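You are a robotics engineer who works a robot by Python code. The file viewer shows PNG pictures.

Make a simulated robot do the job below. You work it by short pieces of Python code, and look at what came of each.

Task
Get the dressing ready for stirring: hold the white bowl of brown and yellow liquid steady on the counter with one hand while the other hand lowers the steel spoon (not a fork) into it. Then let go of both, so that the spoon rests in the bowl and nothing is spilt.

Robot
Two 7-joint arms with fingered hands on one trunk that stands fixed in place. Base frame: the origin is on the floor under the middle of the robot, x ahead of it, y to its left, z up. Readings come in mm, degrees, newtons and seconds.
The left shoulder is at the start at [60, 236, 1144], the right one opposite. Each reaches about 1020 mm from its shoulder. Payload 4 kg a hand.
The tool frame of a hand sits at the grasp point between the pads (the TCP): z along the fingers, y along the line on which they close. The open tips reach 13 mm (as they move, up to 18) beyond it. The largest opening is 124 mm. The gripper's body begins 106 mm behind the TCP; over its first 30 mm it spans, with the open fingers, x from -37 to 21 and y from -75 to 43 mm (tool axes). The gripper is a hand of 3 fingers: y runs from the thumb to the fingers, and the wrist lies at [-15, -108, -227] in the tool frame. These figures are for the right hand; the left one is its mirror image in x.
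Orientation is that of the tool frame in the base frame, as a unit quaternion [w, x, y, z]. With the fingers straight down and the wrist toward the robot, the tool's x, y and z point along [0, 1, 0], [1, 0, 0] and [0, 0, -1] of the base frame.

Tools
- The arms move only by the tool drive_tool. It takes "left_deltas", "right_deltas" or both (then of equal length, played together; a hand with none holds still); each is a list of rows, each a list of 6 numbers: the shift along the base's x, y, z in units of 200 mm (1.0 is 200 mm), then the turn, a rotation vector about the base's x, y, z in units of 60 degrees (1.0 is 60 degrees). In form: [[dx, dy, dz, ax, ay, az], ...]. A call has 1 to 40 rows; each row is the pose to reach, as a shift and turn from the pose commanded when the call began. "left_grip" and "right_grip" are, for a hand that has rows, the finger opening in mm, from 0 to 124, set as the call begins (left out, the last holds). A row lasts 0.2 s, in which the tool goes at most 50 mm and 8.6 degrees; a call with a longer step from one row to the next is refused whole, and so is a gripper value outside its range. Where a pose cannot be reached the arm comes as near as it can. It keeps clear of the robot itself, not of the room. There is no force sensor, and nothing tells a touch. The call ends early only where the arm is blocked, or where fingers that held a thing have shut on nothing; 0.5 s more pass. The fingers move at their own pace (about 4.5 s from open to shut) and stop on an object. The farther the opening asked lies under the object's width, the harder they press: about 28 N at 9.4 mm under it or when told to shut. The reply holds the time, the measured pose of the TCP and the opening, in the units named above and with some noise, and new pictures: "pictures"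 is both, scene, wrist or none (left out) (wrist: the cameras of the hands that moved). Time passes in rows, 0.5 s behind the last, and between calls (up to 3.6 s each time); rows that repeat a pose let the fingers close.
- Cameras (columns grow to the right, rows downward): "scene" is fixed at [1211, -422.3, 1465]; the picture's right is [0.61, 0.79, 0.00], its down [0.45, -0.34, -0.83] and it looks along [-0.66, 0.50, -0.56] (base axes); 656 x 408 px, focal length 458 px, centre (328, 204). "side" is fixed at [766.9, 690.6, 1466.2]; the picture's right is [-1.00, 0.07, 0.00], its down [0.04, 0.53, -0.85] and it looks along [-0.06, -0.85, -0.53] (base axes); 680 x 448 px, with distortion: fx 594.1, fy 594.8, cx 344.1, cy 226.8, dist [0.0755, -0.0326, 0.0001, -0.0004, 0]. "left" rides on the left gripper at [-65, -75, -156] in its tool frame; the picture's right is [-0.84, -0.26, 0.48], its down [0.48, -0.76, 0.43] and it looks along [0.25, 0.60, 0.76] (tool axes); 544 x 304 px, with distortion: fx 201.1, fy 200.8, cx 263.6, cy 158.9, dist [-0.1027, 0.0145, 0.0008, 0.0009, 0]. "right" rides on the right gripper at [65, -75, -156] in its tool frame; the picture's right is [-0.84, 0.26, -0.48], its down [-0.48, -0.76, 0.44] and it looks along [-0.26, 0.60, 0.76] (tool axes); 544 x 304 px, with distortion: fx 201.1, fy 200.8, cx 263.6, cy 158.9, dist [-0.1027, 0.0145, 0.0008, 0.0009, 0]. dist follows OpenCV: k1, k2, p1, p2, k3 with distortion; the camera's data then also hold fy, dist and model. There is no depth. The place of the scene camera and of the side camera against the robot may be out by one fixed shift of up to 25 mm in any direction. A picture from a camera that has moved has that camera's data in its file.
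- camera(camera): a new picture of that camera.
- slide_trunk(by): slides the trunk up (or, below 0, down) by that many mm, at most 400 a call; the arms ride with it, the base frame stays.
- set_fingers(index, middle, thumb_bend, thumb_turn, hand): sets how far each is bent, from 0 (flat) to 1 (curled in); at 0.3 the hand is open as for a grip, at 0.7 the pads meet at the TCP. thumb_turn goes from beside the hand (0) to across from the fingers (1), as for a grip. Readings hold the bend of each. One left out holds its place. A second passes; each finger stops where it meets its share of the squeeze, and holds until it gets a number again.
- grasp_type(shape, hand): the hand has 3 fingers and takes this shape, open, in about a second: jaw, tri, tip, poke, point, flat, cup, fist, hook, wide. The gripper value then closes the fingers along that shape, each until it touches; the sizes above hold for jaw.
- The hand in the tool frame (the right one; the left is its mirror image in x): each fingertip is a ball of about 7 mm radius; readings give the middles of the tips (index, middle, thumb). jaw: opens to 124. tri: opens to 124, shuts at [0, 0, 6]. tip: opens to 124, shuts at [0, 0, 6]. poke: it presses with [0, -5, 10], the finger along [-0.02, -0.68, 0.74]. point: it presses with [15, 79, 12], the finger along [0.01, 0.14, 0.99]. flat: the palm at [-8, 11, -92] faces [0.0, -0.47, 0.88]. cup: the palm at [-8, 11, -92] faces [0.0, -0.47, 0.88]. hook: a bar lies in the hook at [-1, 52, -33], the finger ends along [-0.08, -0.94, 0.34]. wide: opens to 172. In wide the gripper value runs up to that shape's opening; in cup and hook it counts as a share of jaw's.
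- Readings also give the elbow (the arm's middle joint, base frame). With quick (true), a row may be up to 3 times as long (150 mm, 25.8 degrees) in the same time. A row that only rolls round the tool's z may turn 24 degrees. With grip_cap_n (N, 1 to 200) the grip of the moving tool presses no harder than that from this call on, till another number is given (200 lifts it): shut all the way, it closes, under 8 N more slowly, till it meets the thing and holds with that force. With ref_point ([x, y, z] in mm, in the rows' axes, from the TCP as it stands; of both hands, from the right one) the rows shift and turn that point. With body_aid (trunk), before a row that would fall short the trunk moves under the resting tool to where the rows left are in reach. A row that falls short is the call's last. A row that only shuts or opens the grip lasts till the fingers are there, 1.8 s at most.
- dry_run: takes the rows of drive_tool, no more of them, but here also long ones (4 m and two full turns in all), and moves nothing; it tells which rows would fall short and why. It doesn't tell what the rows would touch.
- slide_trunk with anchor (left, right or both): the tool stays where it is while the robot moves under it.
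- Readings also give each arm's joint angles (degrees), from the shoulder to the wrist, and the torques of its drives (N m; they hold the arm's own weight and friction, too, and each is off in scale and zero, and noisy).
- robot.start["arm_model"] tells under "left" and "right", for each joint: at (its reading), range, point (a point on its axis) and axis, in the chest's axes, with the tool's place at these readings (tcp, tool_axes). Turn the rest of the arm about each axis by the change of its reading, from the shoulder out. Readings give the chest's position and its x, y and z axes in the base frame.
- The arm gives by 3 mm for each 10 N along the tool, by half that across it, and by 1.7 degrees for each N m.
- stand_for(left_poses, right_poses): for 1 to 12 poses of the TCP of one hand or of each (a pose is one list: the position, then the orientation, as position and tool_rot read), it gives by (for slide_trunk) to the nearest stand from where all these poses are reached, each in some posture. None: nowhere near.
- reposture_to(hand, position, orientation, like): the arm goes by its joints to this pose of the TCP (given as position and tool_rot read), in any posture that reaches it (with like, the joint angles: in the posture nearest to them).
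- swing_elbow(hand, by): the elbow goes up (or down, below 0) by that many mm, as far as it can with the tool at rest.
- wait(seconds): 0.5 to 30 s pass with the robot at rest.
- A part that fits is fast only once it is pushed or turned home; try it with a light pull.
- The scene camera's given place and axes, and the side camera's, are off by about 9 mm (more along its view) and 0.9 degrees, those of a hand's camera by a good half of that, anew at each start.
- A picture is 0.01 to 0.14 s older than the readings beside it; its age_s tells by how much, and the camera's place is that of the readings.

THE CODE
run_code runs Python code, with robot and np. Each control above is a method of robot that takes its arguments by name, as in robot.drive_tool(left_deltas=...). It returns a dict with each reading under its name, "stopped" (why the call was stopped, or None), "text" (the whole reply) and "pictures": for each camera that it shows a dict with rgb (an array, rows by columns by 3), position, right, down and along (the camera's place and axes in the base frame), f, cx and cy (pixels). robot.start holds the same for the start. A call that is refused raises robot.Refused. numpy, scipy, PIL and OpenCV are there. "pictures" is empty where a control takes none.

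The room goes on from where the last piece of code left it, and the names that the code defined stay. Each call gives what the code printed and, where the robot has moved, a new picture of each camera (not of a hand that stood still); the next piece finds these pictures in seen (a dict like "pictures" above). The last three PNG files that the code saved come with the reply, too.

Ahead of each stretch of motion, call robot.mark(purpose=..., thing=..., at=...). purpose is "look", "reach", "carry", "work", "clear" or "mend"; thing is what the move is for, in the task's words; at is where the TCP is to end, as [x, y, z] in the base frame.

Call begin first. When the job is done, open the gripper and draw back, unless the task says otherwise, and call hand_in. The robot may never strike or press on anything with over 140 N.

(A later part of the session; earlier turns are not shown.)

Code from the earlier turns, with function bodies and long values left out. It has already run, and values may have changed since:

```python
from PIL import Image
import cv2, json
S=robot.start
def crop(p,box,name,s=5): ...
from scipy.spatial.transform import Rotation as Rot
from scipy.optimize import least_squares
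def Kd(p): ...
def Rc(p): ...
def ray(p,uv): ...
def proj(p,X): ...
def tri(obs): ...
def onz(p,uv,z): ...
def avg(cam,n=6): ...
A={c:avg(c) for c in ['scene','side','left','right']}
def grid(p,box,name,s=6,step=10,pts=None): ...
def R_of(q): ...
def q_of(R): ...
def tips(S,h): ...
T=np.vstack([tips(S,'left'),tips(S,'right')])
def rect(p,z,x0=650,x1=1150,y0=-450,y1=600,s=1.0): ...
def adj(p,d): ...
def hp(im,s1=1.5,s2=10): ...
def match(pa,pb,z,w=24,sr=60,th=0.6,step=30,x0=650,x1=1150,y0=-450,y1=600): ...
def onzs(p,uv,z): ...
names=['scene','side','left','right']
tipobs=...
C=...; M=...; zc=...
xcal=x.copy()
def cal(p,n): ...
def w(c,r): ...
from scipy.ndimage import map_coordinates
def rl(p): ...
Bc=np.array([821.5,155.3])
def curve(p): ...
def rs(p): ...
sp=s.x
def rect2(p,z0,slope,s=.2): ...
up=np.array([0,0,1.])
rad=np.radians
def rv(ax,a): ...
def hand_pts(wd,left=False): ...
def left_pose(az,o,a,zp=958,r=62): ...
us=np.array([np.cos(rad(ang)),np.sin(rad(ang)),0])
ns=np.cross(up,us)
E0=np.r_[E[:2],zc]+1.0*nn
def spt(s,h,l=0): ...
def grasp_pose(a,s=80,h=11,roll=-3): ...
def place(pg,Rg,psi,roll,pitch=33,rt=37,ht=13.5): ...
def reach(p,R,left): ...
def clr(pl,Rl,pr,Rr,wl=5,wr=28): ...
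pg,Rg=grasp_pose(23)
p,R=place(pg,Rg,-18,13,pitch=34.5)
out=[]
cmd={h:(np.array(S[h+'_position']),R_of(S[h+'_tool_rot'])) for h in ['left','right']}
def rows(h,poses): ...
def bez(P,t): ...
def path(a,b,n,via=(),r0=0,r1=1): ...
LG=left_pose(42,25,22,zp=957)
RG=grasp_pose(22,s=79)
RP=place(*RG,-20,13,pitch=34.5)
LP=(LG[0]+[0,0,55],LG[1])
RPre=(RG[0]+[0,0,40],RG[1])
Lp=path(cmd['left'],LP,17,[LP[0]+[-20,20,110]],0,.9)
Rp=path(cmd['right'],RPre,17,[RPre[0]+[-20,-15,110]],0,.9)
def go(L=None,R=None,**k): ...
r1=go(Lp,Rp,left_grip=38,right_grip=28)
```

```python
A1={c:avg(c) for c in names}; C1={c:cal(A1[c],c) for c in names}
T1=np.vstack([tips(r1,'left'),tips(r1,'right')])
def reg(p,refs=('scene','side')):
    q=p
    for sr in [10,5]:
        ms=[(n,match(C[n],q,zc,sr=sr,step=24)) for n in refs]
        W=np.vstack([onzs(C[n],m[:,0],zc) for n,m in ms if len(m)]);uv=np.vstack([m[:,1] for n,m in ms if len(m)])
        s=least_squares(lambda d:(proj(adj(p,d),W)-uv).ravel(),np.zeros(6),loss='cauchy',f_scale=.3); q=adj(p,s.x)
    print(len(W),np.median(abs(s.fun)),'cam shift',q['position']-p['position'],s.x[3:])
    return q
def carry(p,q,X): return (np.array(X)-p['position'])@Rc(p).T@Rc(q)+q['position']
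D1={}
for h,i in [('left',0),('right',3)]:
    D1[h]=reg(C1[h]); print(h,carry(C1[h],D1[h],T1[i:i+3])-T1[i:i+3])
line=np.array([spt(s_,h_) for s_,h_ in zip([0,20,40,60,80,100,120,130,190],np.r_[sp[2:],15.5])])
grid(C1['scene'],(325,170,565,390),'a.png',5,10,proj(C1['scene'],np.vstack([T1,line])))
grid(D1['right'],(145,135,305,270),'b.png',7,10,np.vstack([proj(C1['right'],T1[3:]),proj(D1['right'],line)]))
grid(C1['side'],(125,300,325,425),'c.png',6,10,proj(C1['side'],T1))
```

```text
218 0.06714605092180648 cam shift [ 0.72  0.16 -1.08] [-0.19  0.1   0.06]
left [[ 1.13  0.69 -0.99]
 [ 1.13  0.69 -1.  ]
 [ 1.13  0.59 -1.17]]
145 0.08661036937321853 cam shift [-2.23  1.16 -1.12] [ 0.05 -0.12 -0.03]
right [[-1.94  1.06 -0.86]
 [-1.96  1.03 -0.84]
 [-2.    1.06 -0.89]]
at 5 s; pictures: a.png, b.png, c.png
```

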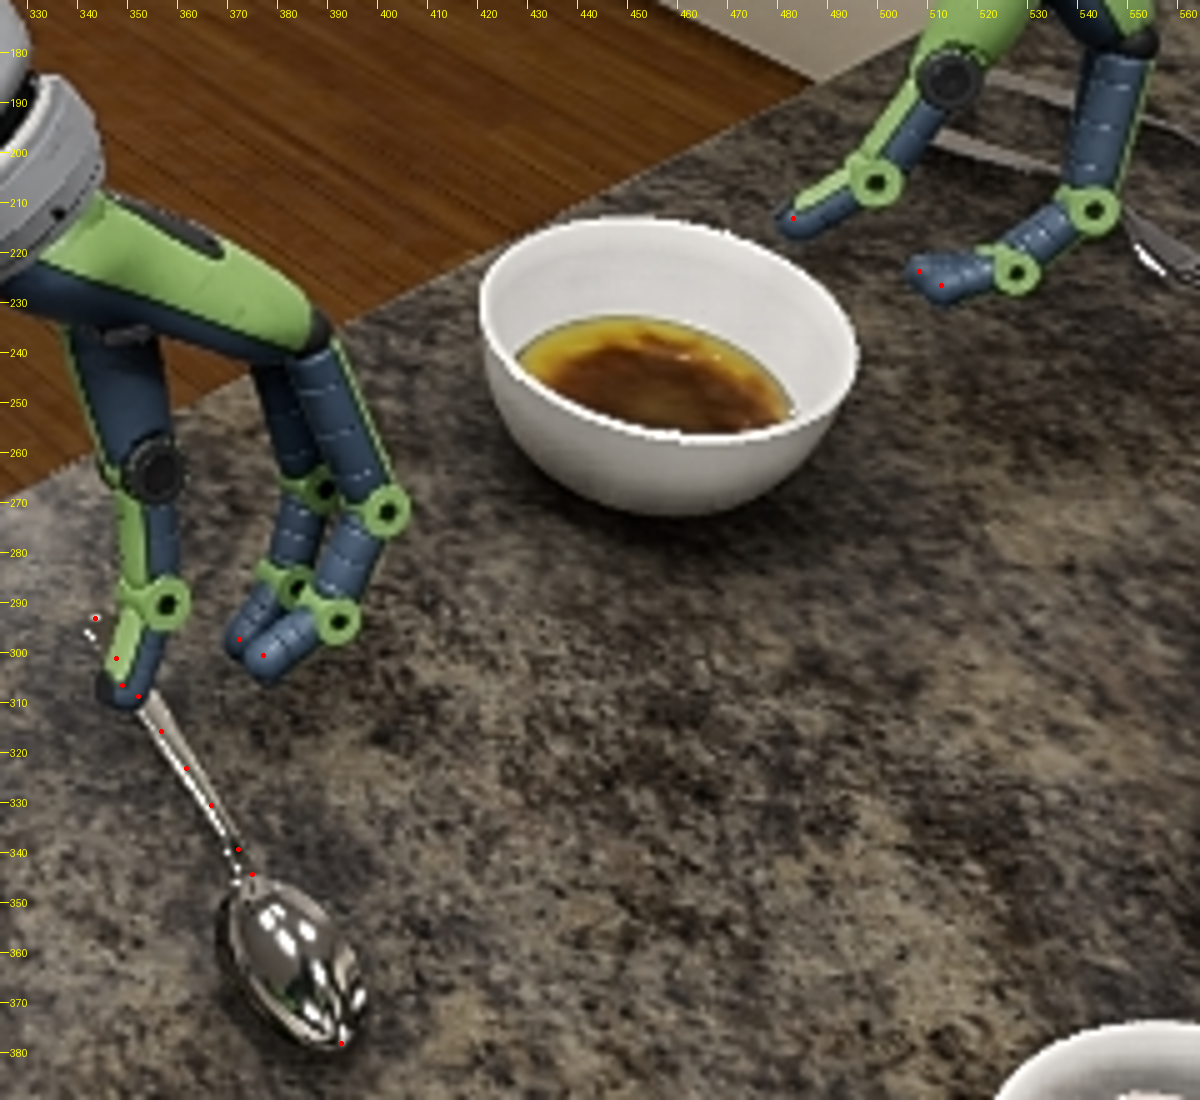

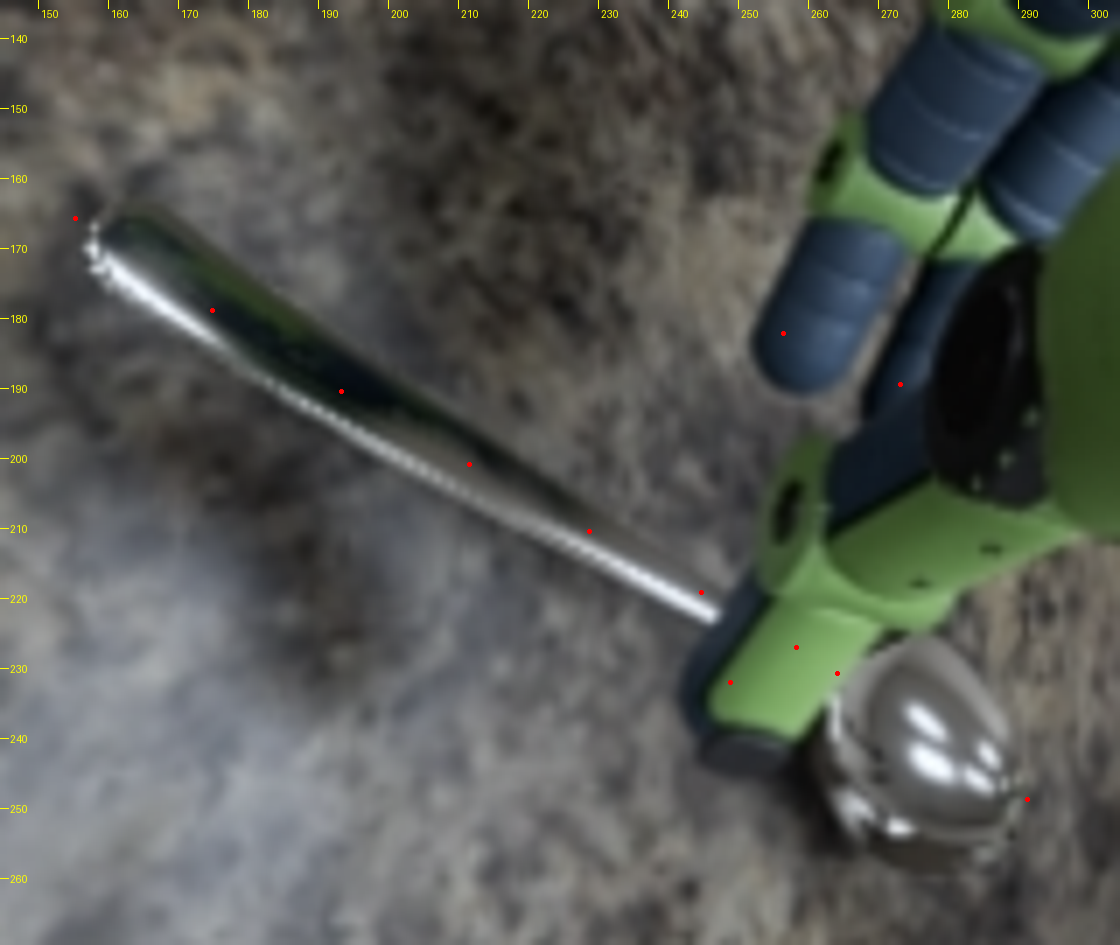

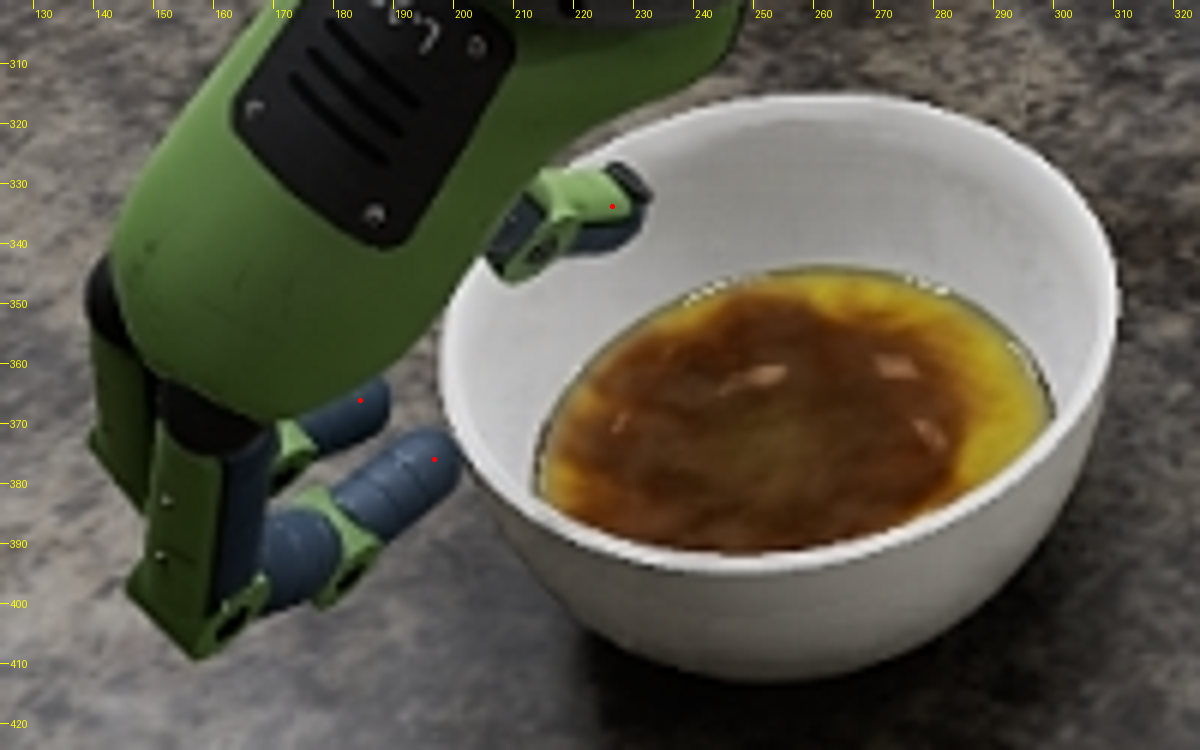

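```python
V={('scene',0):A['scene'],('side',0):A['side'],('left',0):A['left'],('right',0):A['right'],('left',1):A1['left'],('right',1):A1['right']}
MM={((a,0),(b,0)):m for (a,b),m in M.items()}
for h in ['left','right']:
    for n in ['scene','side']: MM[((n,0),(h,1))]=match(C[n],D1[h],zc,sr=5)
TO=[((n,0),T[i],uv,2. if n in names[:2] else (6 if i in(2,5) else 2)) for n,i,uv in tipobs]
TO+=[(('right',1),T1[3],(259.5,183.5),.8),(('right',1),T1[5],(250,233.8),1.5),(('scene',0),T1[5],(348.9,306.7),1),(('scene',0),T1[4],(377.9,301.5),1),(('scene',0),T1[3],(373.7,297.5),1),
(('scene',0),T1[2],(483.7,213.3),1),(('scene',0),T1[0],(513.1,226.5),1),(('side',0),T1[0],(184.5,367),1),(('side',0),T1[1],(196.7,376.3),1),(('side',0),T1[2],(226.8,334.8),1)]
def cams2(x):
    o={}
    for k,p in V.items():
        i=names.index(k[0]);q=adj(p,x[6*i:6*i+6])
        if i<2:q['position']=q['position']+x[25:28]
        o[k]=q
    for j,k in enumerate(list(V)[2:]): o[k]=adj(o[k],x[28+6*j:34+6*j])
    return o
def res2(x,v=False):
    K=cams2(x);r=[]
    for (a,b),m in MM.items():
        e=(onzs(K[a],m[:,0],x[24])-onzs(K[b],m[:,1],x[24]))[:,:2].ravel()*2;r.append(np.sign(e)*np.sqrt(np.log1p(e**2)))
    for k,X,uv,sg in TO:
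        e=(proj(K[k],X)[0]-uv)*np.linalg.norm(X-K[k]['position'])/K[k]['f'];r.append(e/sg)
        if v:print(k,e.round(1),end=';')
    r+= [x[:24]/np.array([6,6,9,.7,.7,.7]*2+[5,5,8,.5,.5,.5]*2),x[25:28]/12,x[28:]/np.array([.6,.6,.6,.12,.12,.12]*4)]
    return np.concatenate(r)
s2=least_squares(res2,np.r_[xcal,np.zeros(24)]);print(s2.x);res2(s2.x,True)
K=cams2(s2.x);zc2=s2.x[24];print('\n',zc2)
for X in [spt(80,0),np.r_[Bc,zc]]: print(onz(K[('scene',0)],proj(C['scene'],X)[0],zc2)-X)
dS=onz(K[('scene',0)],proj(C['scene'],spt(80,0))[0],zc2)-spt(80,0)
dB=onz(K[('scene',0)],proj(C['scene'],np.r_[Bc,zc])[0],zc2)-np.r_[Bc,zc]
def rect3(p,prof,s=.125):
    a=np.arange(130,-5,-s);b=np.arange(15,-15,-s);Bq,Aq=np.meshgrid(b,a)
    zz=np.interp(Aq.ravel(),[0,20,40,60,80,100,120,130],prof)
    W=E0+dS+np.outer(Aq.ravel(),us)+np.outer(Bq.ravel(),ns)+np.outer(zz,up)
    uv=proj(p,W).reshape(Aq.shape+(2,)).astype(np.float32)
    im=cv2.remap(p['rgb'],uv[...,0],uv[...,1],cv2.INTER_CUBIC); im=np.clip(im*1.4,0,255).astype(np.uint8); im[::8,120]=[255,0,0]; im[::80,::8]=[255,255,0]
    return im
Image.fromarray(np.hstack([rect3(K[k],sp[2:]) for k in [('scene',0),('side',0),('left',0),('right',0),('right',1)]])).save('a.png')
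```

```text
[ -0.63  -1.89  -3.38  -0.45   0.37   0.13   1.73   0.08   1.31  -0.12  -0.09   0.27   1.62   9.33  14.02   0.69   0.02   0.07  -1.74   2.71  14.29   0.
  -0.09   0.14 909.86  -8.02  -3.72   8.14  -0.1    0.05  -0.11   0.07  -0.05  -0.01   0.52   0.81   0.28  -0.03   0.02   0.01   0.13   0.09   0.19  -0.03
   0.06   0.01  -0.54  -0.77  -0.2    0.03  -0.02  -0.  ]
('side', 0) [1.6 1.5];('side', 0) [ 1.2 -0.1];('side', 0) [-0.6  0.7];('side', 0) [-0.  -0.2];('scene', 0) [0.5 0.2];('scene', 0) [-0.2 -0.4];('scene', 0) [-1.3 -0.9];('scene', 0) [-1.2  1.6];('scene', 0) [-0.2  0.5];('right', 0) [ 0.4 -0.2];('right', 0) [-0.4  0.1];('left', 0) [-1.9  1.3];('left', 0) [-1.6  1. ];('left', 0) [-3.9 -0.3];('right', 0) [ 4.4 -1.1];('right', 1) [-1.1  0.2];('right', 1) [ 1.  -0.2];('scene', 0) [0.4 0.5];('scene', 0) [-0.8 -1. ];('scene', 0) [-1.7  0.3];('scene', 0) [-0.4 -0.2];('scene', 0) [-0.   0.2];('side', 0) [-0.1  0. ];('side', 0) [0.1 0.7];('side', 0) [-0.4 -0.4];
 909.8571997681136
[-0.37 -0.04  0.52]
[-0.02 -0.58  0.52]
at 5 s; pictures: a.png
```

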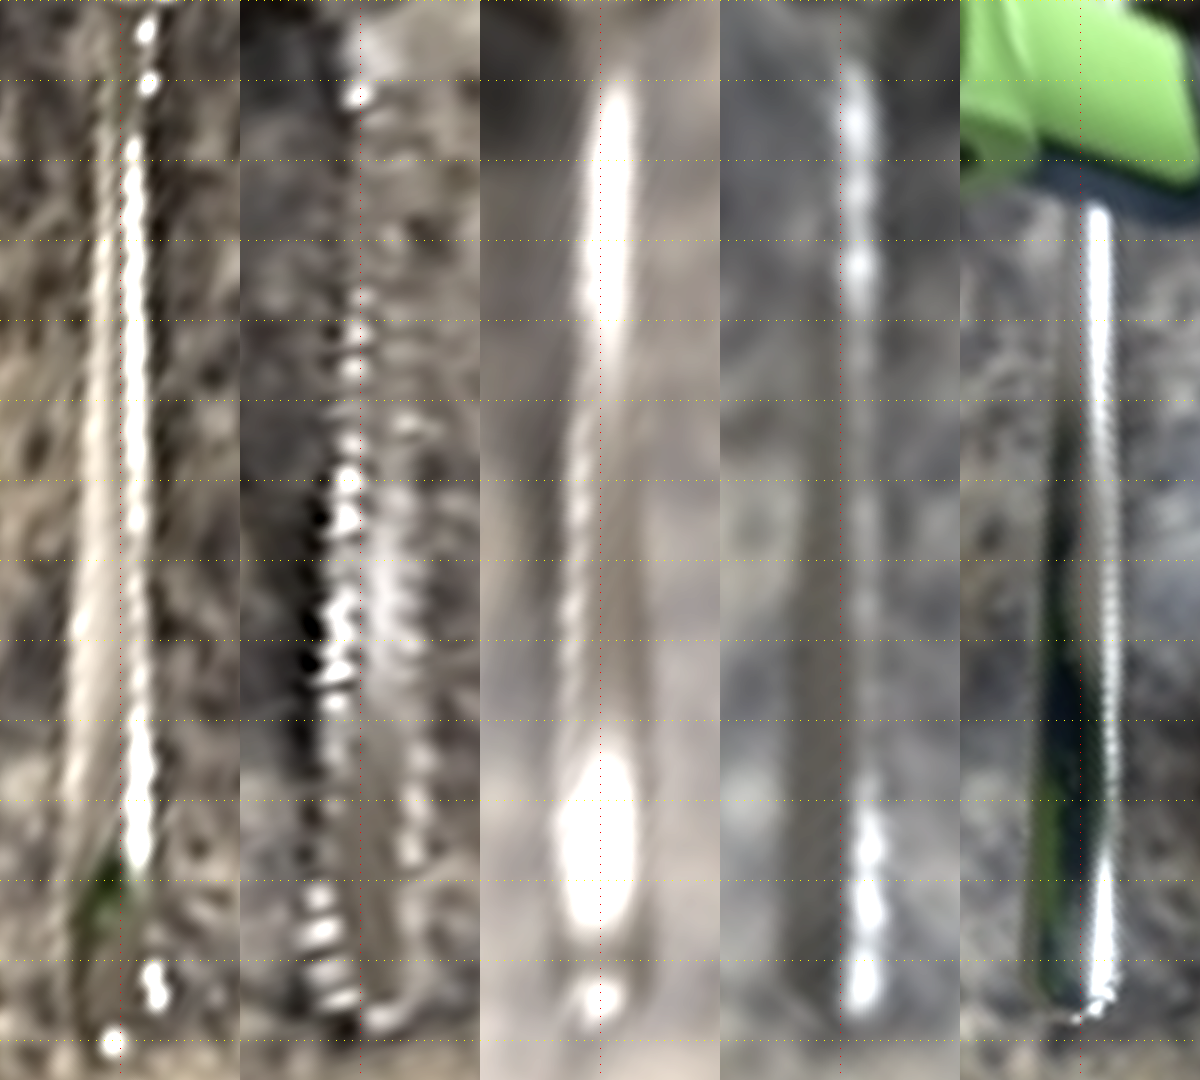

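```python
xcal=s2.x[:28].copy(); zc=zc2; E0=E0+dS-0.3*ns; Bc=Bc+dB[:2]
C={n:cal(A[n],n) for n in names}
LG=left_pose(42,25,22,zp=957.5,r=61.8)
for t in [(-8,9.5,5),(9,9.5,5),(.4,-10.3,7.2)]:
    X=LG[0]+LG[1]@t; rr_=np.linalg.norm(X[:2]-Bc); ro=np.interp(X[2],[940.5,950.5,960.5,972],[59,62,64.4,66.5]);print(X,rr_,'gap',rr_-7.2-ro if t[1]>0 else ro-4.4-rr_-7.2)
RG=grasp_pose(20,s=79,roll=-5); RG=(np.r_[RG[0][:2],926.4],RG[1])
for t in [(8,11,5),(-9,11.5,4.4),(0,-12,7.4)]:
    X=RG[0]+RG[1]@t-E0;print(X@us,X@ns,X[2])
oL=np.array([.6,.5,-.8]);oR=np.array([1.3,.5,-1.])
robot.mark(purpose='reach',thing='the white bowl (left hand) and the steel spoon (right hand)',at=RG[0].tolist())
r2=go(path(cmd['left'],(LG[0]+oL,LG[1]),6),path(cmd['right'],(RG[0]+oR,RG[1]),6),left_grip=26,right_grip=20)
```

```text
[880.08 198.02 956.83] 72.86262601263708 gap 2.1433774578755234
[867.54 207.93 951.06] 70.3723377981692 gap 1.0382854439751554
[860.46 189.72 960.5 ] 52.38470270624032 gap 0.414692176742089
71.14382545257092 11.630550513550398 8.225159360456814
86.92907332369145 12.180941308244849 14.560222076831337
78.79348373566717 -11.491101325154164 10.598331162410318
None
t: 6.6
left_position: [868.3, 200.2, 963.6]
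left_tool_rot: [0.083, 0.353, 0.893, -0.268]
left_width: 26.5
left_shape: jaw
left_bend: [0.62, 0.62, 0.61, 1.0]
left_fingertips: [[-7.4, 20.1, 5.9], [8.8, 20.3, 3.9], [0.5, -21.1, 8.1]]
left_joint angles: [-1.8, 61.6, -6.1, 49.4, -13.1, 47.0, 56.5]
left_joint torques: [-9.23, -27.79, 1.93, -8.2, -0.12, -0.48, -0.05]
left_elbow: [427.4, 282.1, 1293.2]
right_position: [836.7, -84.9, 927.4]
right_tool_rot: [0.166, 0.162, 0.971, -0.066]
right_width: 18.8
right_shape: jaw
right_bend: [0.64, 0.63, 0.64, 1.0]
right_fingertips: [[7.1, 17.2, 5.5], [-8.6, 17.3, 6.1], [0.0, -17.2, 7.8]]
right_joint angles: [9.3, 64.2, 32.6, 65.7, -43.3, 32.5, -50.6]
right_joint torques: [-14.32, -24.1, 7.64, -6.96, -0.09, -0.38, 0.13]
right_elbow: [433.6, -320.3, 1264.1]
left joints allow a turn about the tool's z of: [90.0, -20.0]
right joints allow a turn about the tool's z of: [170.0, -40.0]
trunk travel left (down, up): [-507.0, 83.0]
chest position: [3.5, 0.5, 1143.2]
chest axes: [[1.0, 0.0, -0.0032], [0.0, 1.0, -0.0001], [0.0032, 0.0001, 1.0]]
left err [-0.28  0.08  2.07] [ 0.25 -0.02 -0.07] 
 [[887.07 204.91 952.69]
 [875.34 215.59 948.83]
 [853.37 183.33 965.46]]
right err [-2.38 -1.04  2.  ] [ 0.39 -0.21 -0.12] 
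 [[ 837.8   -67.68  918.53]
 [ 852.03  -72.28  923.36]
 [ 833.26 -102.47  921.38]]
at 7 s; pictures: scene, right, left, side
```

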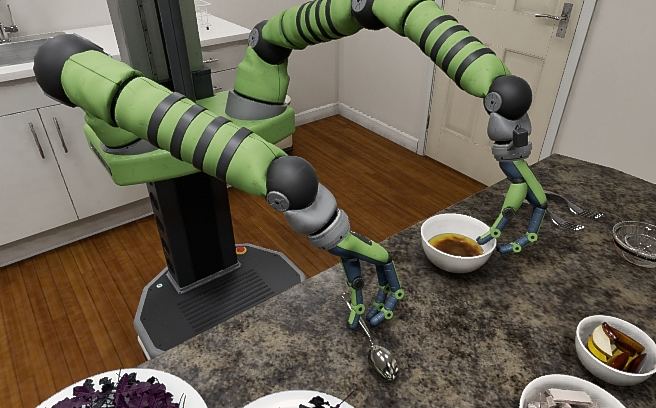

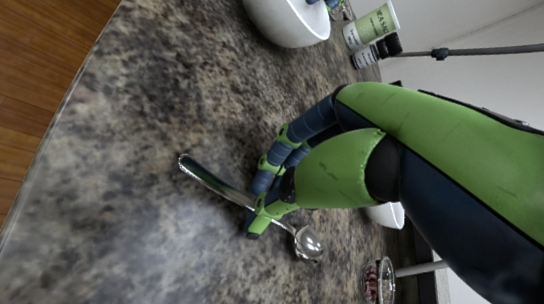

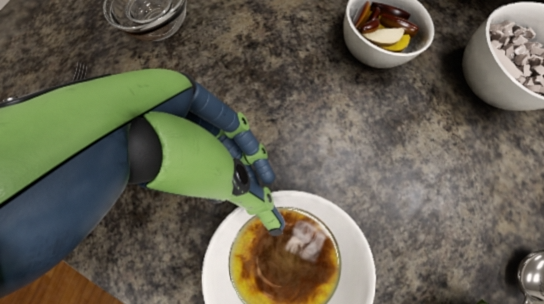

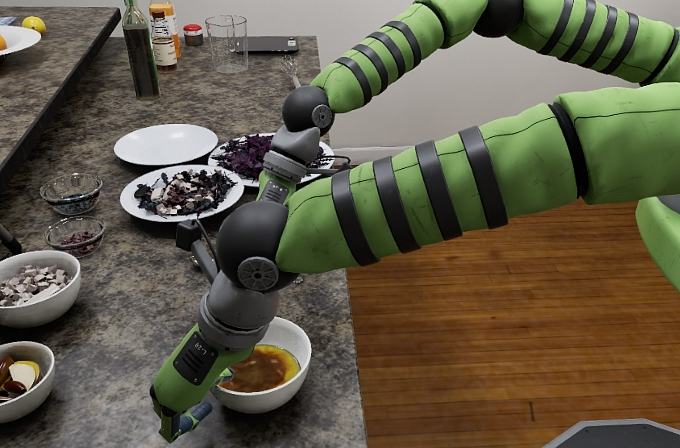

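```python
def look(r):
    A_={c:avg(c,4) for c in names}; C_={c:cal(A_[c],c) for c in names}; return C_
def tool_from_cam(p,h):
    p0=cal(A[h],h); R0=R_of(S[h+'_tool_rot']); t0=np.array(S[h+'_position'])
    return carry(p0,p,t0), Rc(p).T@Rc(p0)@R0
C2=look(r2);D2={h:reg(C2[h]) for h in ['left','right']}
for h in D2:
    print(h,tool_from_cam(C2[h],h)[0],tool_from_cam(D2[h],h)[0])
p,R=tool_from_cam(D2['right'],'right')
for t in r2['right_fingertips']:
    X=p+R@t-E0;print(np.array([X@us,X@ns,X[2]]))
print(robot.camera(camera='scene')['text'])
grid(C2['scene'],(330,195,550,390),'a.png',5,10)
grid(C2['right'],(170,135,330,270),'b.png',7,10)
grid(C2['left'],(195,150,385,304),'c.png',5,10)
```

```text
181 0.05662474786890925 cam shift [ 1.16  1.04 -1.12] [-0.01  0.04 -0.04]
106 0.10628110529282253 cam shift [0.19 1.17 0.22] [-0.06  0.02 -0.02]
left [865.63 197.8  964.3 ] [866.76 198.99 963.19]
right [838.95 -85.49 926.29] [839.07 -84.15 926.47]
[73.55 18.41  7.69]
[88.49 18.42 12.54]
[ 79.93 -16.08  10.64]
taken
at 7 s; pictures: a.png, b.png, c.png
```

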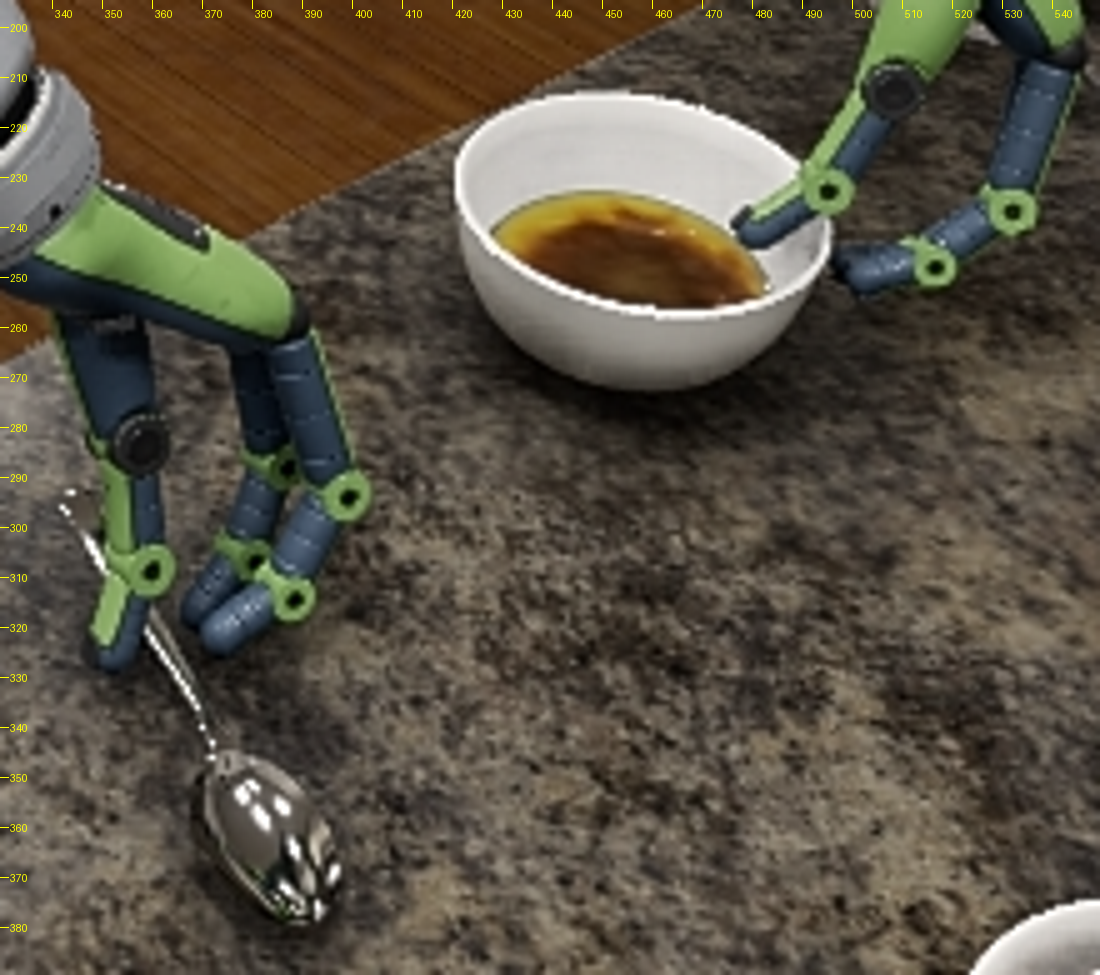

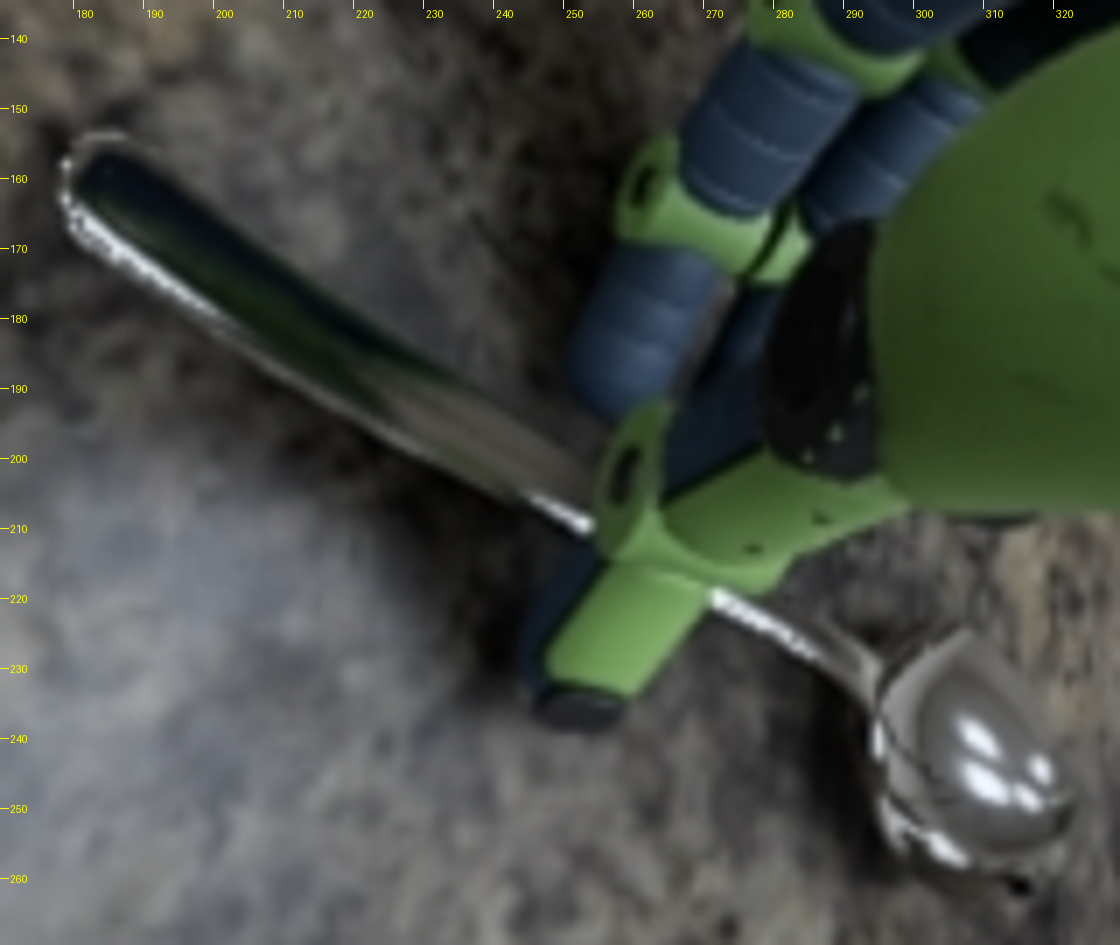

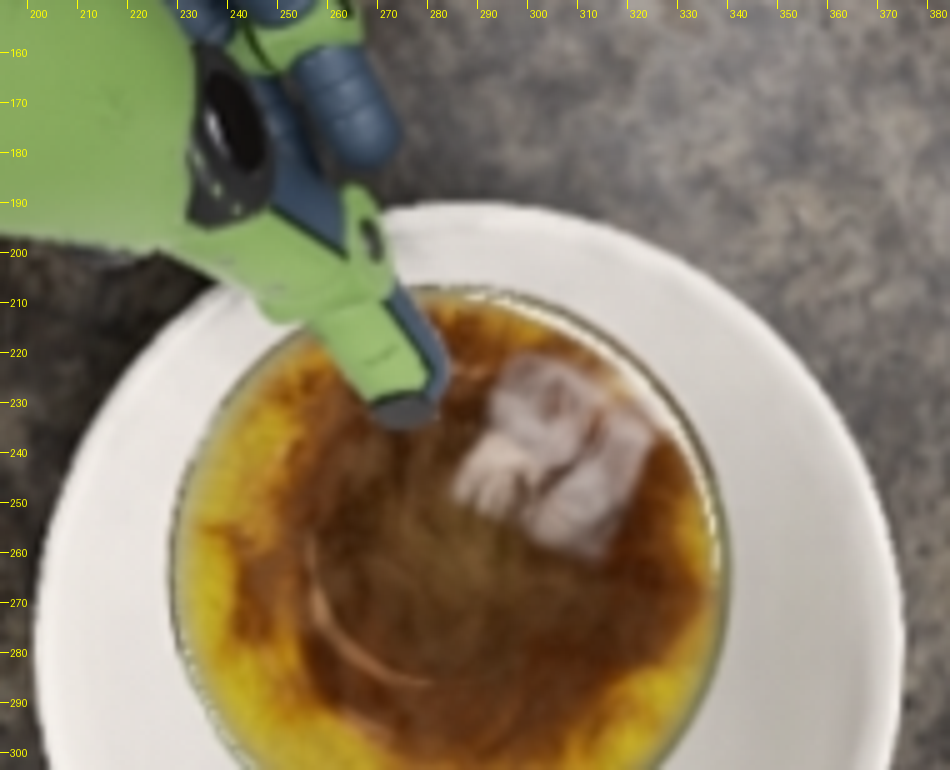

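```python
def onplane(cam,uv,p,R,xt):
    o,v=ray(cam,uv);o=R.T@(o-p);v=R.T@v;return o+v*(xt-o[0])/v[0]
f=lambda a:np.array(a)/5+[329.5,194.5]
pR,RR=np.array(r2['right_position'])+[1,.3,-.7],R_of(r2['right_tool_rot']);pL,RL=np.array(r2['left_position'])+[0,0,-.5],R_of(r2['left_tool_rot'])
for k,a,xt in [('tMCP',(141,443),-12),('tIP',(152,571),-9),('ttip',(112,652),0),('mPIP',(349,497),-18),('mDIP',(295,599),-17),('mtip',(221,634),-9),('iPIP',(287,467),3),('iDIP',(255,561),2)]: print('R',k,onplane(C2['scene'],f(a),pR,RR,xt))
for k,a,xt in [('tMCP',(893,90),-12),('tIP',(829,191),-9),('ttip',(753,230),.5),('iPIP',(1013,212),-21),('iDIP',(936,267),-18),('itip',(865,275),-7.5)]: print('L',k,onplane(C2['scene'],f(a),pL,RL,xt))
f1=lambda a:np.array(a)/5+[324.5,169.5]
for k,a,xt in [('tMCP',(954,82),-12),('tIP',(877,183),-9),('ttip',(796,219),.5)]: print('L38',k,onplane(C2['scene'],f1(a),np.array(r1['left_position']),RL,xt))
```

```text
R tMCP [-12.    -9.31 -65.66]
R tIP [ -9.    -5.62 -21.59]
R ttip [  0.   -16.22   8.11]
R mPIP [-18.    56.93 -38.95]
R mDIP [-17.    38.74  -7.43]
R mtip [-9.   16.99  4.11]
R iPIP [  3.    45.68 -42.37]
R iDIP [  2.    33.77 -12.65]
L tMCP [-12.   -11.52 -57.95]
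L tIP [ -9.   -10.31 -16.12]
L ttip [  0.5  -22.27   9.93]
L iPIP [-21.    44.75 -40.08]
L iDIP [-18.    33.6  -10.39]
L itip [-7.5  18.37  5.02]
L38 tMCP [-12.   -10.03 -58.06]
L38 tIP [ -9.   -12.93 -16.49]
L38 ttip [  0.5  -26.69   7.72]
at 7 s; pictures: none, as the robot has not moved
```

```python
def edge_pts(p,c,r,azs,span=5,sign=1):
    g=p['rgb'].astype(float).min(2);o=[]
    for a in azs:
        rs_=np.arange(r-span,r+span,.1);d=np.array([np.cos(rad(a)),np.sin(rad(a)),0])
        uv=proj(p,c+np.outer(rs_,d))
        if (uv<2).any() or (uv[:,0]>g.shape[1]-3).any() or (uv[:,1]>g.shape[0]-3).any(): continue
        v=map_coordinates(g,[uv[:,1],uv[:,0]],order=1)
        if sign>0 and (v[:10].mean()<170 or v[-10:].mean()>140): continue
        i=np.argmax(sign*v<sign*(v[:10].mean()+v[-10:].mean())/2);o.append(uv[i])
    return np.array(o)
views=[C['scene'],C['side'],K[('left',0)],K[('right',0)],reg(cal(A1['left'],'left')),D2['left']]
def fitrim(views,azs=range(0,360,6)):
    eps=[edge_pts(p,np.r_[Bc,972],66.5,azs) for p in views]
    s=least_squares(lambda q:np.concatenate([np.linalg.norm(onzs(p,e,q[2])[:,:2]-q[:2],axis=1)-q[3] for p,e in zip(views,eps) if len(e)]),[*Bc,972,66.5],loss='cauchy',f_scale=.4)
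    print([len(e) for e in eps],s.x,np.median(abs(s.fun)));return s.x
rimfit=fitrim(views)
prof=np.array([(30,913),(40,919),(48.5,926.5),(52.2,931.5),(56.8,941),(59.9,951),(62.2,961),(64.1,971.5)])
tt=np.linspace(0,7,400);wall=np.c_[np.interp(tt,range(8),prof[:,0]),np.interp(tt,range(8),prof[:,1])]
def sdf(X):
    X=np.atleast_2d(X);q=np.c_[np.linalg.norm(X[:,:2]-rimfit[:2],axis=1),X[:,2]]
    return np.linalg.norm(q[:,None]-wall[None],axis=2).min(1)-2.2
def gaps(p,R,w_):
    tp=np.array([.5,-w_/2-7.8,8]);ip=np.array([0,-.4-.33*w_,-18.5]);t=np.linspace(0,1,15)[:,None]
    g=(sdf((tp*(1-t)+ip*t)@R.T+p)-(7.2+.8*t[:,0])).min()
    return np.r_[sdf(np.array([(-7.8,w_/2+7.1,5.3),(8.9,w_/2+7.1,4.6)])@R.T+p)-7.2,g]
print('now',gaps(pL,RL,26.5))
for o in [25,18,12]:
  for zp in [961,964]:
    for r_ in [58,59,60,61,62]:
        p,R=left_pose(42,o,22,zp=zp,r=r_);ws=np.arange(30,-5,-.25);G=np.array([gaps(p,R,w_) for w_ in ws])
        print(o,zp,r_,p,[ws[np.argmax(G[:,k]<0)] for k in range(3)])
```

```text
216 0.06959771726658914 cam shift [-0.13 -0.18 -0.27] [-0.05  0.05  0.02]
[42, 42, 45, 44, 36, 31] [821.66 155.21 972.15  66.47] 0.2715136537578289
now [12.41 11.45 -1.44]
25 961 58 [865.16 197.08 965.83] [np.float64(11.0), np.float64(13.0), np.float64(16.0)]
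25 961 59 [865.9  197.75 965.83] [np.float64(9.0), np.float64(11.0), np.float64(18.0)]
25 961 60 [866.65 198.42 965.83] [np.float64(7.0), np.float64(9.0), np.float64(19.75)]
25 961 61 [867.39 199.09 965.83] [np.float64(5.0), np.float64(7.0), np.float64(21.75)]
25 961 62 [868.13 199.76 965.83] [np.float64(2.75), np.float64(5.0), np.float64(23.5)]
25 964 58 [865.16 197.08 968.83] [np.float64(12.0), np.float64(14.5), np.float64(9.5)]
25 964 59 [865.9  197.75 968.83] [np.float64(10.0), np.float64(12.5), np.float64(11.25)]
25 964 60 [866.65 198.42 968.83] [np.float64(8.0), np.float64(10.5), np.float64(13.25)]
25 964 61 [867.39 199.09 968.83] [np.float64(6.0), np.float64(8.5), np.float64(15.0)]
25 964 62 [868.13 199.76 968.83] [np.float64(4.0), np.float64(6.5), np.float64(16.75)]
18 961 58 [864.71 196.67 966.14] [np.float64(11.25), np.float64(12.0), np.float64(12.0)]
18 961 59 [865.45 197.34 966.14] [np.float64(9.25), np.float64(10.0), np.float64(14.0)]
18 961 60 [866.19 198.01 966.14] [np.float64(7.25), np.float64(8.0), np.float64(16.25)]
18 961 61 [866.94 198.68 966.14] [np.float64(5.25), np.float64(6.25), np.float64(18.25)]
18 961 62 [867.68 199.35 966.14] [np.float64(3.25), np.float64(4.25), np.float64(20.25)]
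18 964 58 [864.71 196.67 969.14] [np.float64(12.25), np.float64(13.5), np.float64(6.25)]
18 964 59 [865.45 197.34 969.14] [np.float64(10.25), np.float64(11.5), np.float64(8.5)]
18 964 60 [866.19 198.01 969.14] [np.float64(8.25), np.float64(9.5), np.float64(10.5)]
18 964 61 [866.94 198.68 969.14] [np.float64(6.25), np.float64(7.5), np.float64(12.5)]
18 964 62 [867.68 199.35 969.14] [np.float64(4.25), np.float64(5.5), np.float64(14.5)]
12 961 58 [864.3  196.3  966.34] [np.float64(11.75), np.float64(11.5), np.float64(8.25)]
12 961 59 [865.04 196.97 966.34] [np.float64(9.75), np.float64(9.5), np.float64(10.5)]
12 961 60 [865.79 197.64 966.34] [np.float64(7.75), np.float64(7.5), np.float64(13.0)]
12 961 61 [866.53 198.31 966.34] [np.float64(5.75), np.float64(5.75), np.float64(15.25)]
12 961 62 [867.27 198.98 966.34] [np.float64(3.75), np.float64(3.75), np.float64(17.5)]
12 964 58 [864.3  196.3  969.34] [np.float64(12.75), np.float64(12.75), np.float64(3.5)]
12 964 59 [865.04 196.97 969.34] [np.float64(10.75), np.float64(11.0), np.float64(5.75)]
12 964 60 [865.79 197.64 969.34] [np.float64(9.0), np.float64(9.0), np.float64(8.0)]
12 964 61 [866.53 198.31 969.34] [np.float64(7.0), np.float64(7.0), np.float64(10.25)]
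12 964 62 [867.27 198.98 969.34] [np.float64(5.0), np.float64(5.0), np.float64(12.5)]
at 7 s; pictures: none, as the robot has not moved
```

```python
def hand_pts(wd,left=False):
    f=(wd-19)/105
    def mix(c,o): return np.array(c)*(1-f)+np.array(o)*f
    ch=[([(12,37,-99),mix((12,46,-42),(13,66,-50)),mix((10,33,-12),(11,72,-18)),mix((8,17,5.5),(8,69,5))],[11,10,9,7.3]),
        ([(-10,39,-99),mix((-10,57,-39),(-9,82,-53)),mix((-9,39,-7),(-9,83,-15)),mix((-9,17,5),(-9,69,5))],[11,10,9,7.3]),
        ([(12,-20,-117),mix((0,-10,-62),(0,-44,-62)),mix((0,-6.5,-19),(1,-59,-22)),mix((0,-17,8),(0,-69,2))],[16,14,9,7.3]),
        ([(0,30,-103),(-8,-10,-128),(-12,-50,-150),(-15,-68,-175),(-15,-108,-227)],[22,26,32,45,52]),
        ([(65,-75,-156),(72,-92,-178)],[18,18])]
    P=[];Rr=[]
    for pts,rs in ch:
        pts=np.array(pts,float)
        for i in range(len(pts)-1):
            for t in np.linspace(0,1,6): P.append(pts[i]*(1-t)+pts[i+1]*t);Rr.append(rs[i]*(1-t)+rs[i+1]*t)
    P=np.array(P)
    if left:P=P*[-1,1,1]
    return P,np.array(Rr)
LG=left_pose(42,18,21,zp=963,r=59.2)
RP=place(*RG,-22,16,pitch=34.5);print(clr(*LG,*RP,wl=10),reach(*RP,False))
assert clr(*LG,*RP,wl=10)>12
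robot.mark(purpose='reach',thing='the white bowl (left hand) and the steel spoon (right hand)',at=LG[0].tolist())
Lq=path(cmd['left'],LG,2)
r3=go(Lq+[LG]*5,[cmd['right']]*7,left_grip=0,right_grip=0,grip_cap_n=6)
```

```text
16.93906448621908 751.2066626175492
None
t: 8.6
left_position: [864.3, 195.9, 969.7]
left_tool_rot: [0.101, 0.372, 0.898, -0.212]
left_width: 6.6
left_shape: jaw
left_bend: [0.71, 0.71, 0.64, 1.0]
left_fingertips: [[-7.7, 3.3, 4.2], [9.1, 3.9, 4.5], [0.1, -16.3, 8.1]]
left_joint angles: [-6.4, 57.9, -11.1, 58.1, -17.4, 38.8, 60.7]
left_joint torques: [-10.25, -28.23, 2.11, -8.24, 0.01, -0.59, -0.02]
left_elbow: [416.6, 268.7, 1325.1]
right_position: [836.4, -84.9, 927.2]
right_tool_rot: [0.166, 0.162, 0.971, -0.066]
right_width: 5.9
right_shape: jaw
right_bend: [0.69, 0.7, 0.67, 1.0]
right_fingertips: [[8.5, 9.1, 5.1], [-8.7, 8.3, 4.1], [-0.5, -10.6, 6.7]]
right_joint angles: [9.2, 64.1, 32.5, 65.8, -43.4, 32.5, -50.5]
right_joint torques: [-13.85, -24.42, 7.23, -7.94, -0.05, -0.42, 0.08]
right_elbow: [433.6, -320.3, 1264.1]
left joints allow a turn about the tool's z of: [100.0, -30.0]
right joints allow a turn about the tool's z of: [170.0, -40.0]
trunk travel left (down, up): [-507.0, 83.0]
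chest position: [3.6, 0.5, 1143.2]
chest axes: [[1.0, 0.0, -0.0033], [0.0, 1.0, -0.0001], [0.0033, 0.0001, 1.0]]
left err [-1.37 -1.51  1.53] [ 0.23 -0.07 -0.35] 
 [[872.16 191.26 967.57]
 [860.78 202.01 961.42]
 [852.83 181.95 967.44]]
right err [-2.68 -1.04  1.8 ] [ 0.39 -0.21 -0.12] 
 [[833.41 -74.8  918.83]
 [848.19 -80.4  925.73]
 [835.3  -96.22 921.89]]
at 9 s; pictures: scene, right, left, side
```

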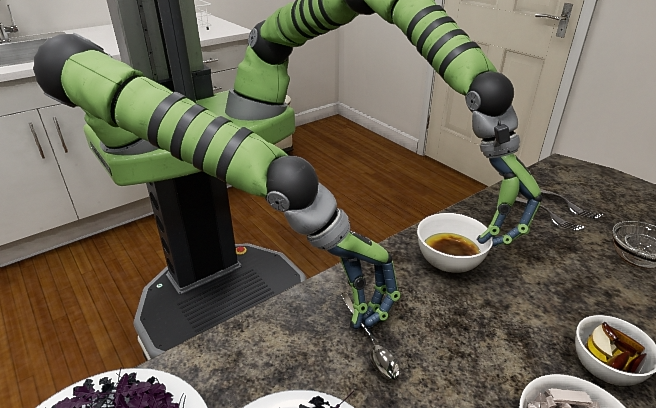

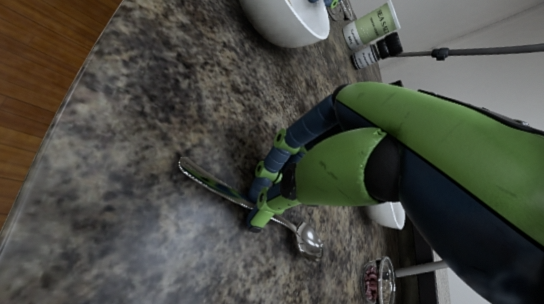

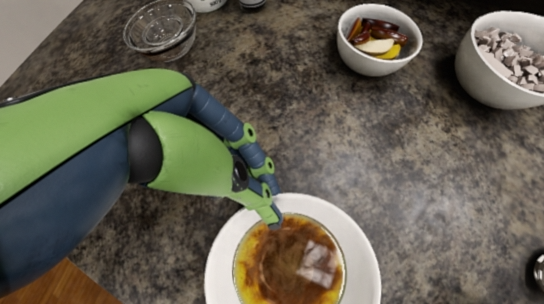

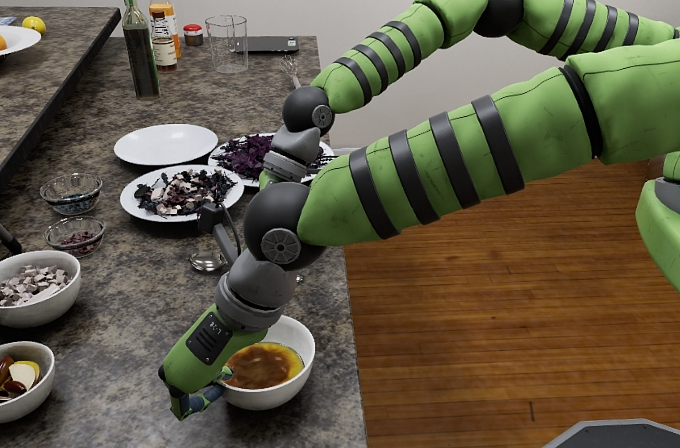

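```python
C3=look(r3);D3={h:reg(C3[h]) for h in ['left','right']}
for h in D3: print(h,tool_from_cam(C3[h],h)[0],tool_from_cam(D3[h],h)[0])
Bc0=Bc.copy()
def fitrim2(views,c0):
    c=np.r_[c0,972.15]
    for it in range(2):
        eps=[edge_pts(p,c,66.5,range(0,360,5)) for p in views]
        def rr(q):
            n=np.array([q[3],q[4],1]);o=[]
            for p,e in zip(views,eps):
                if not len(e): continue
                v=onzs(p,e,q[2])-p['position'];X=p['position']+v*((q[:3]-p['position'])@n/(v@n))[:,None]
                o.append(np.linalg.norm(X-q[:3],axis=1)-66.47)
            return np.concatenate(o)
        s=least_squares(rr,[*c,0,0],loss='cauchy',f_scale=.4);c=s.x[:3]
    print([len(e) for e in eps],c,'tilt',np.degrees(s.x[3:]),np.median(abs(s.fun)));return c
fitrim2(views,Bc0)
b3=fitrim2([C3['scene'],C3['side'],D3['left'],D3['right']],Bc0-4)
grid(C3['scene'],(325,270,425,390),'a.png',9,10)
grid(C3['right'],(170,135,330,270),'b.png',7,10)
grid(C3['scene'],(405,185,550,285),'c.png',7,10)
```

```text
164 0.06646482134772924 cam shift [ 1.17  0.86 -0.61] [-0.11  0.08 -0.04]
108 0.0908577167321738 cam shift [ 0.1   1.22 -0.03] [-0.05 -0.02 -0.03]
left [862.15 195.74 970.16] [863.5  196.96 969.61]
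right [838.69 -85.41 926.11] [838.78 -84.04 926.11]
[52, 50, 54, 53, 45, 38] [821.64 154.92 972.06] tilt [-0.17 -0.46] 0.19923838096500646
[44, 20, 36, 19] [816.8  150.8  972.23] tilt [-0.27 -0.84] 0.2481869095876732
at 9 s; pictures: a.png, b.png, c.png
```

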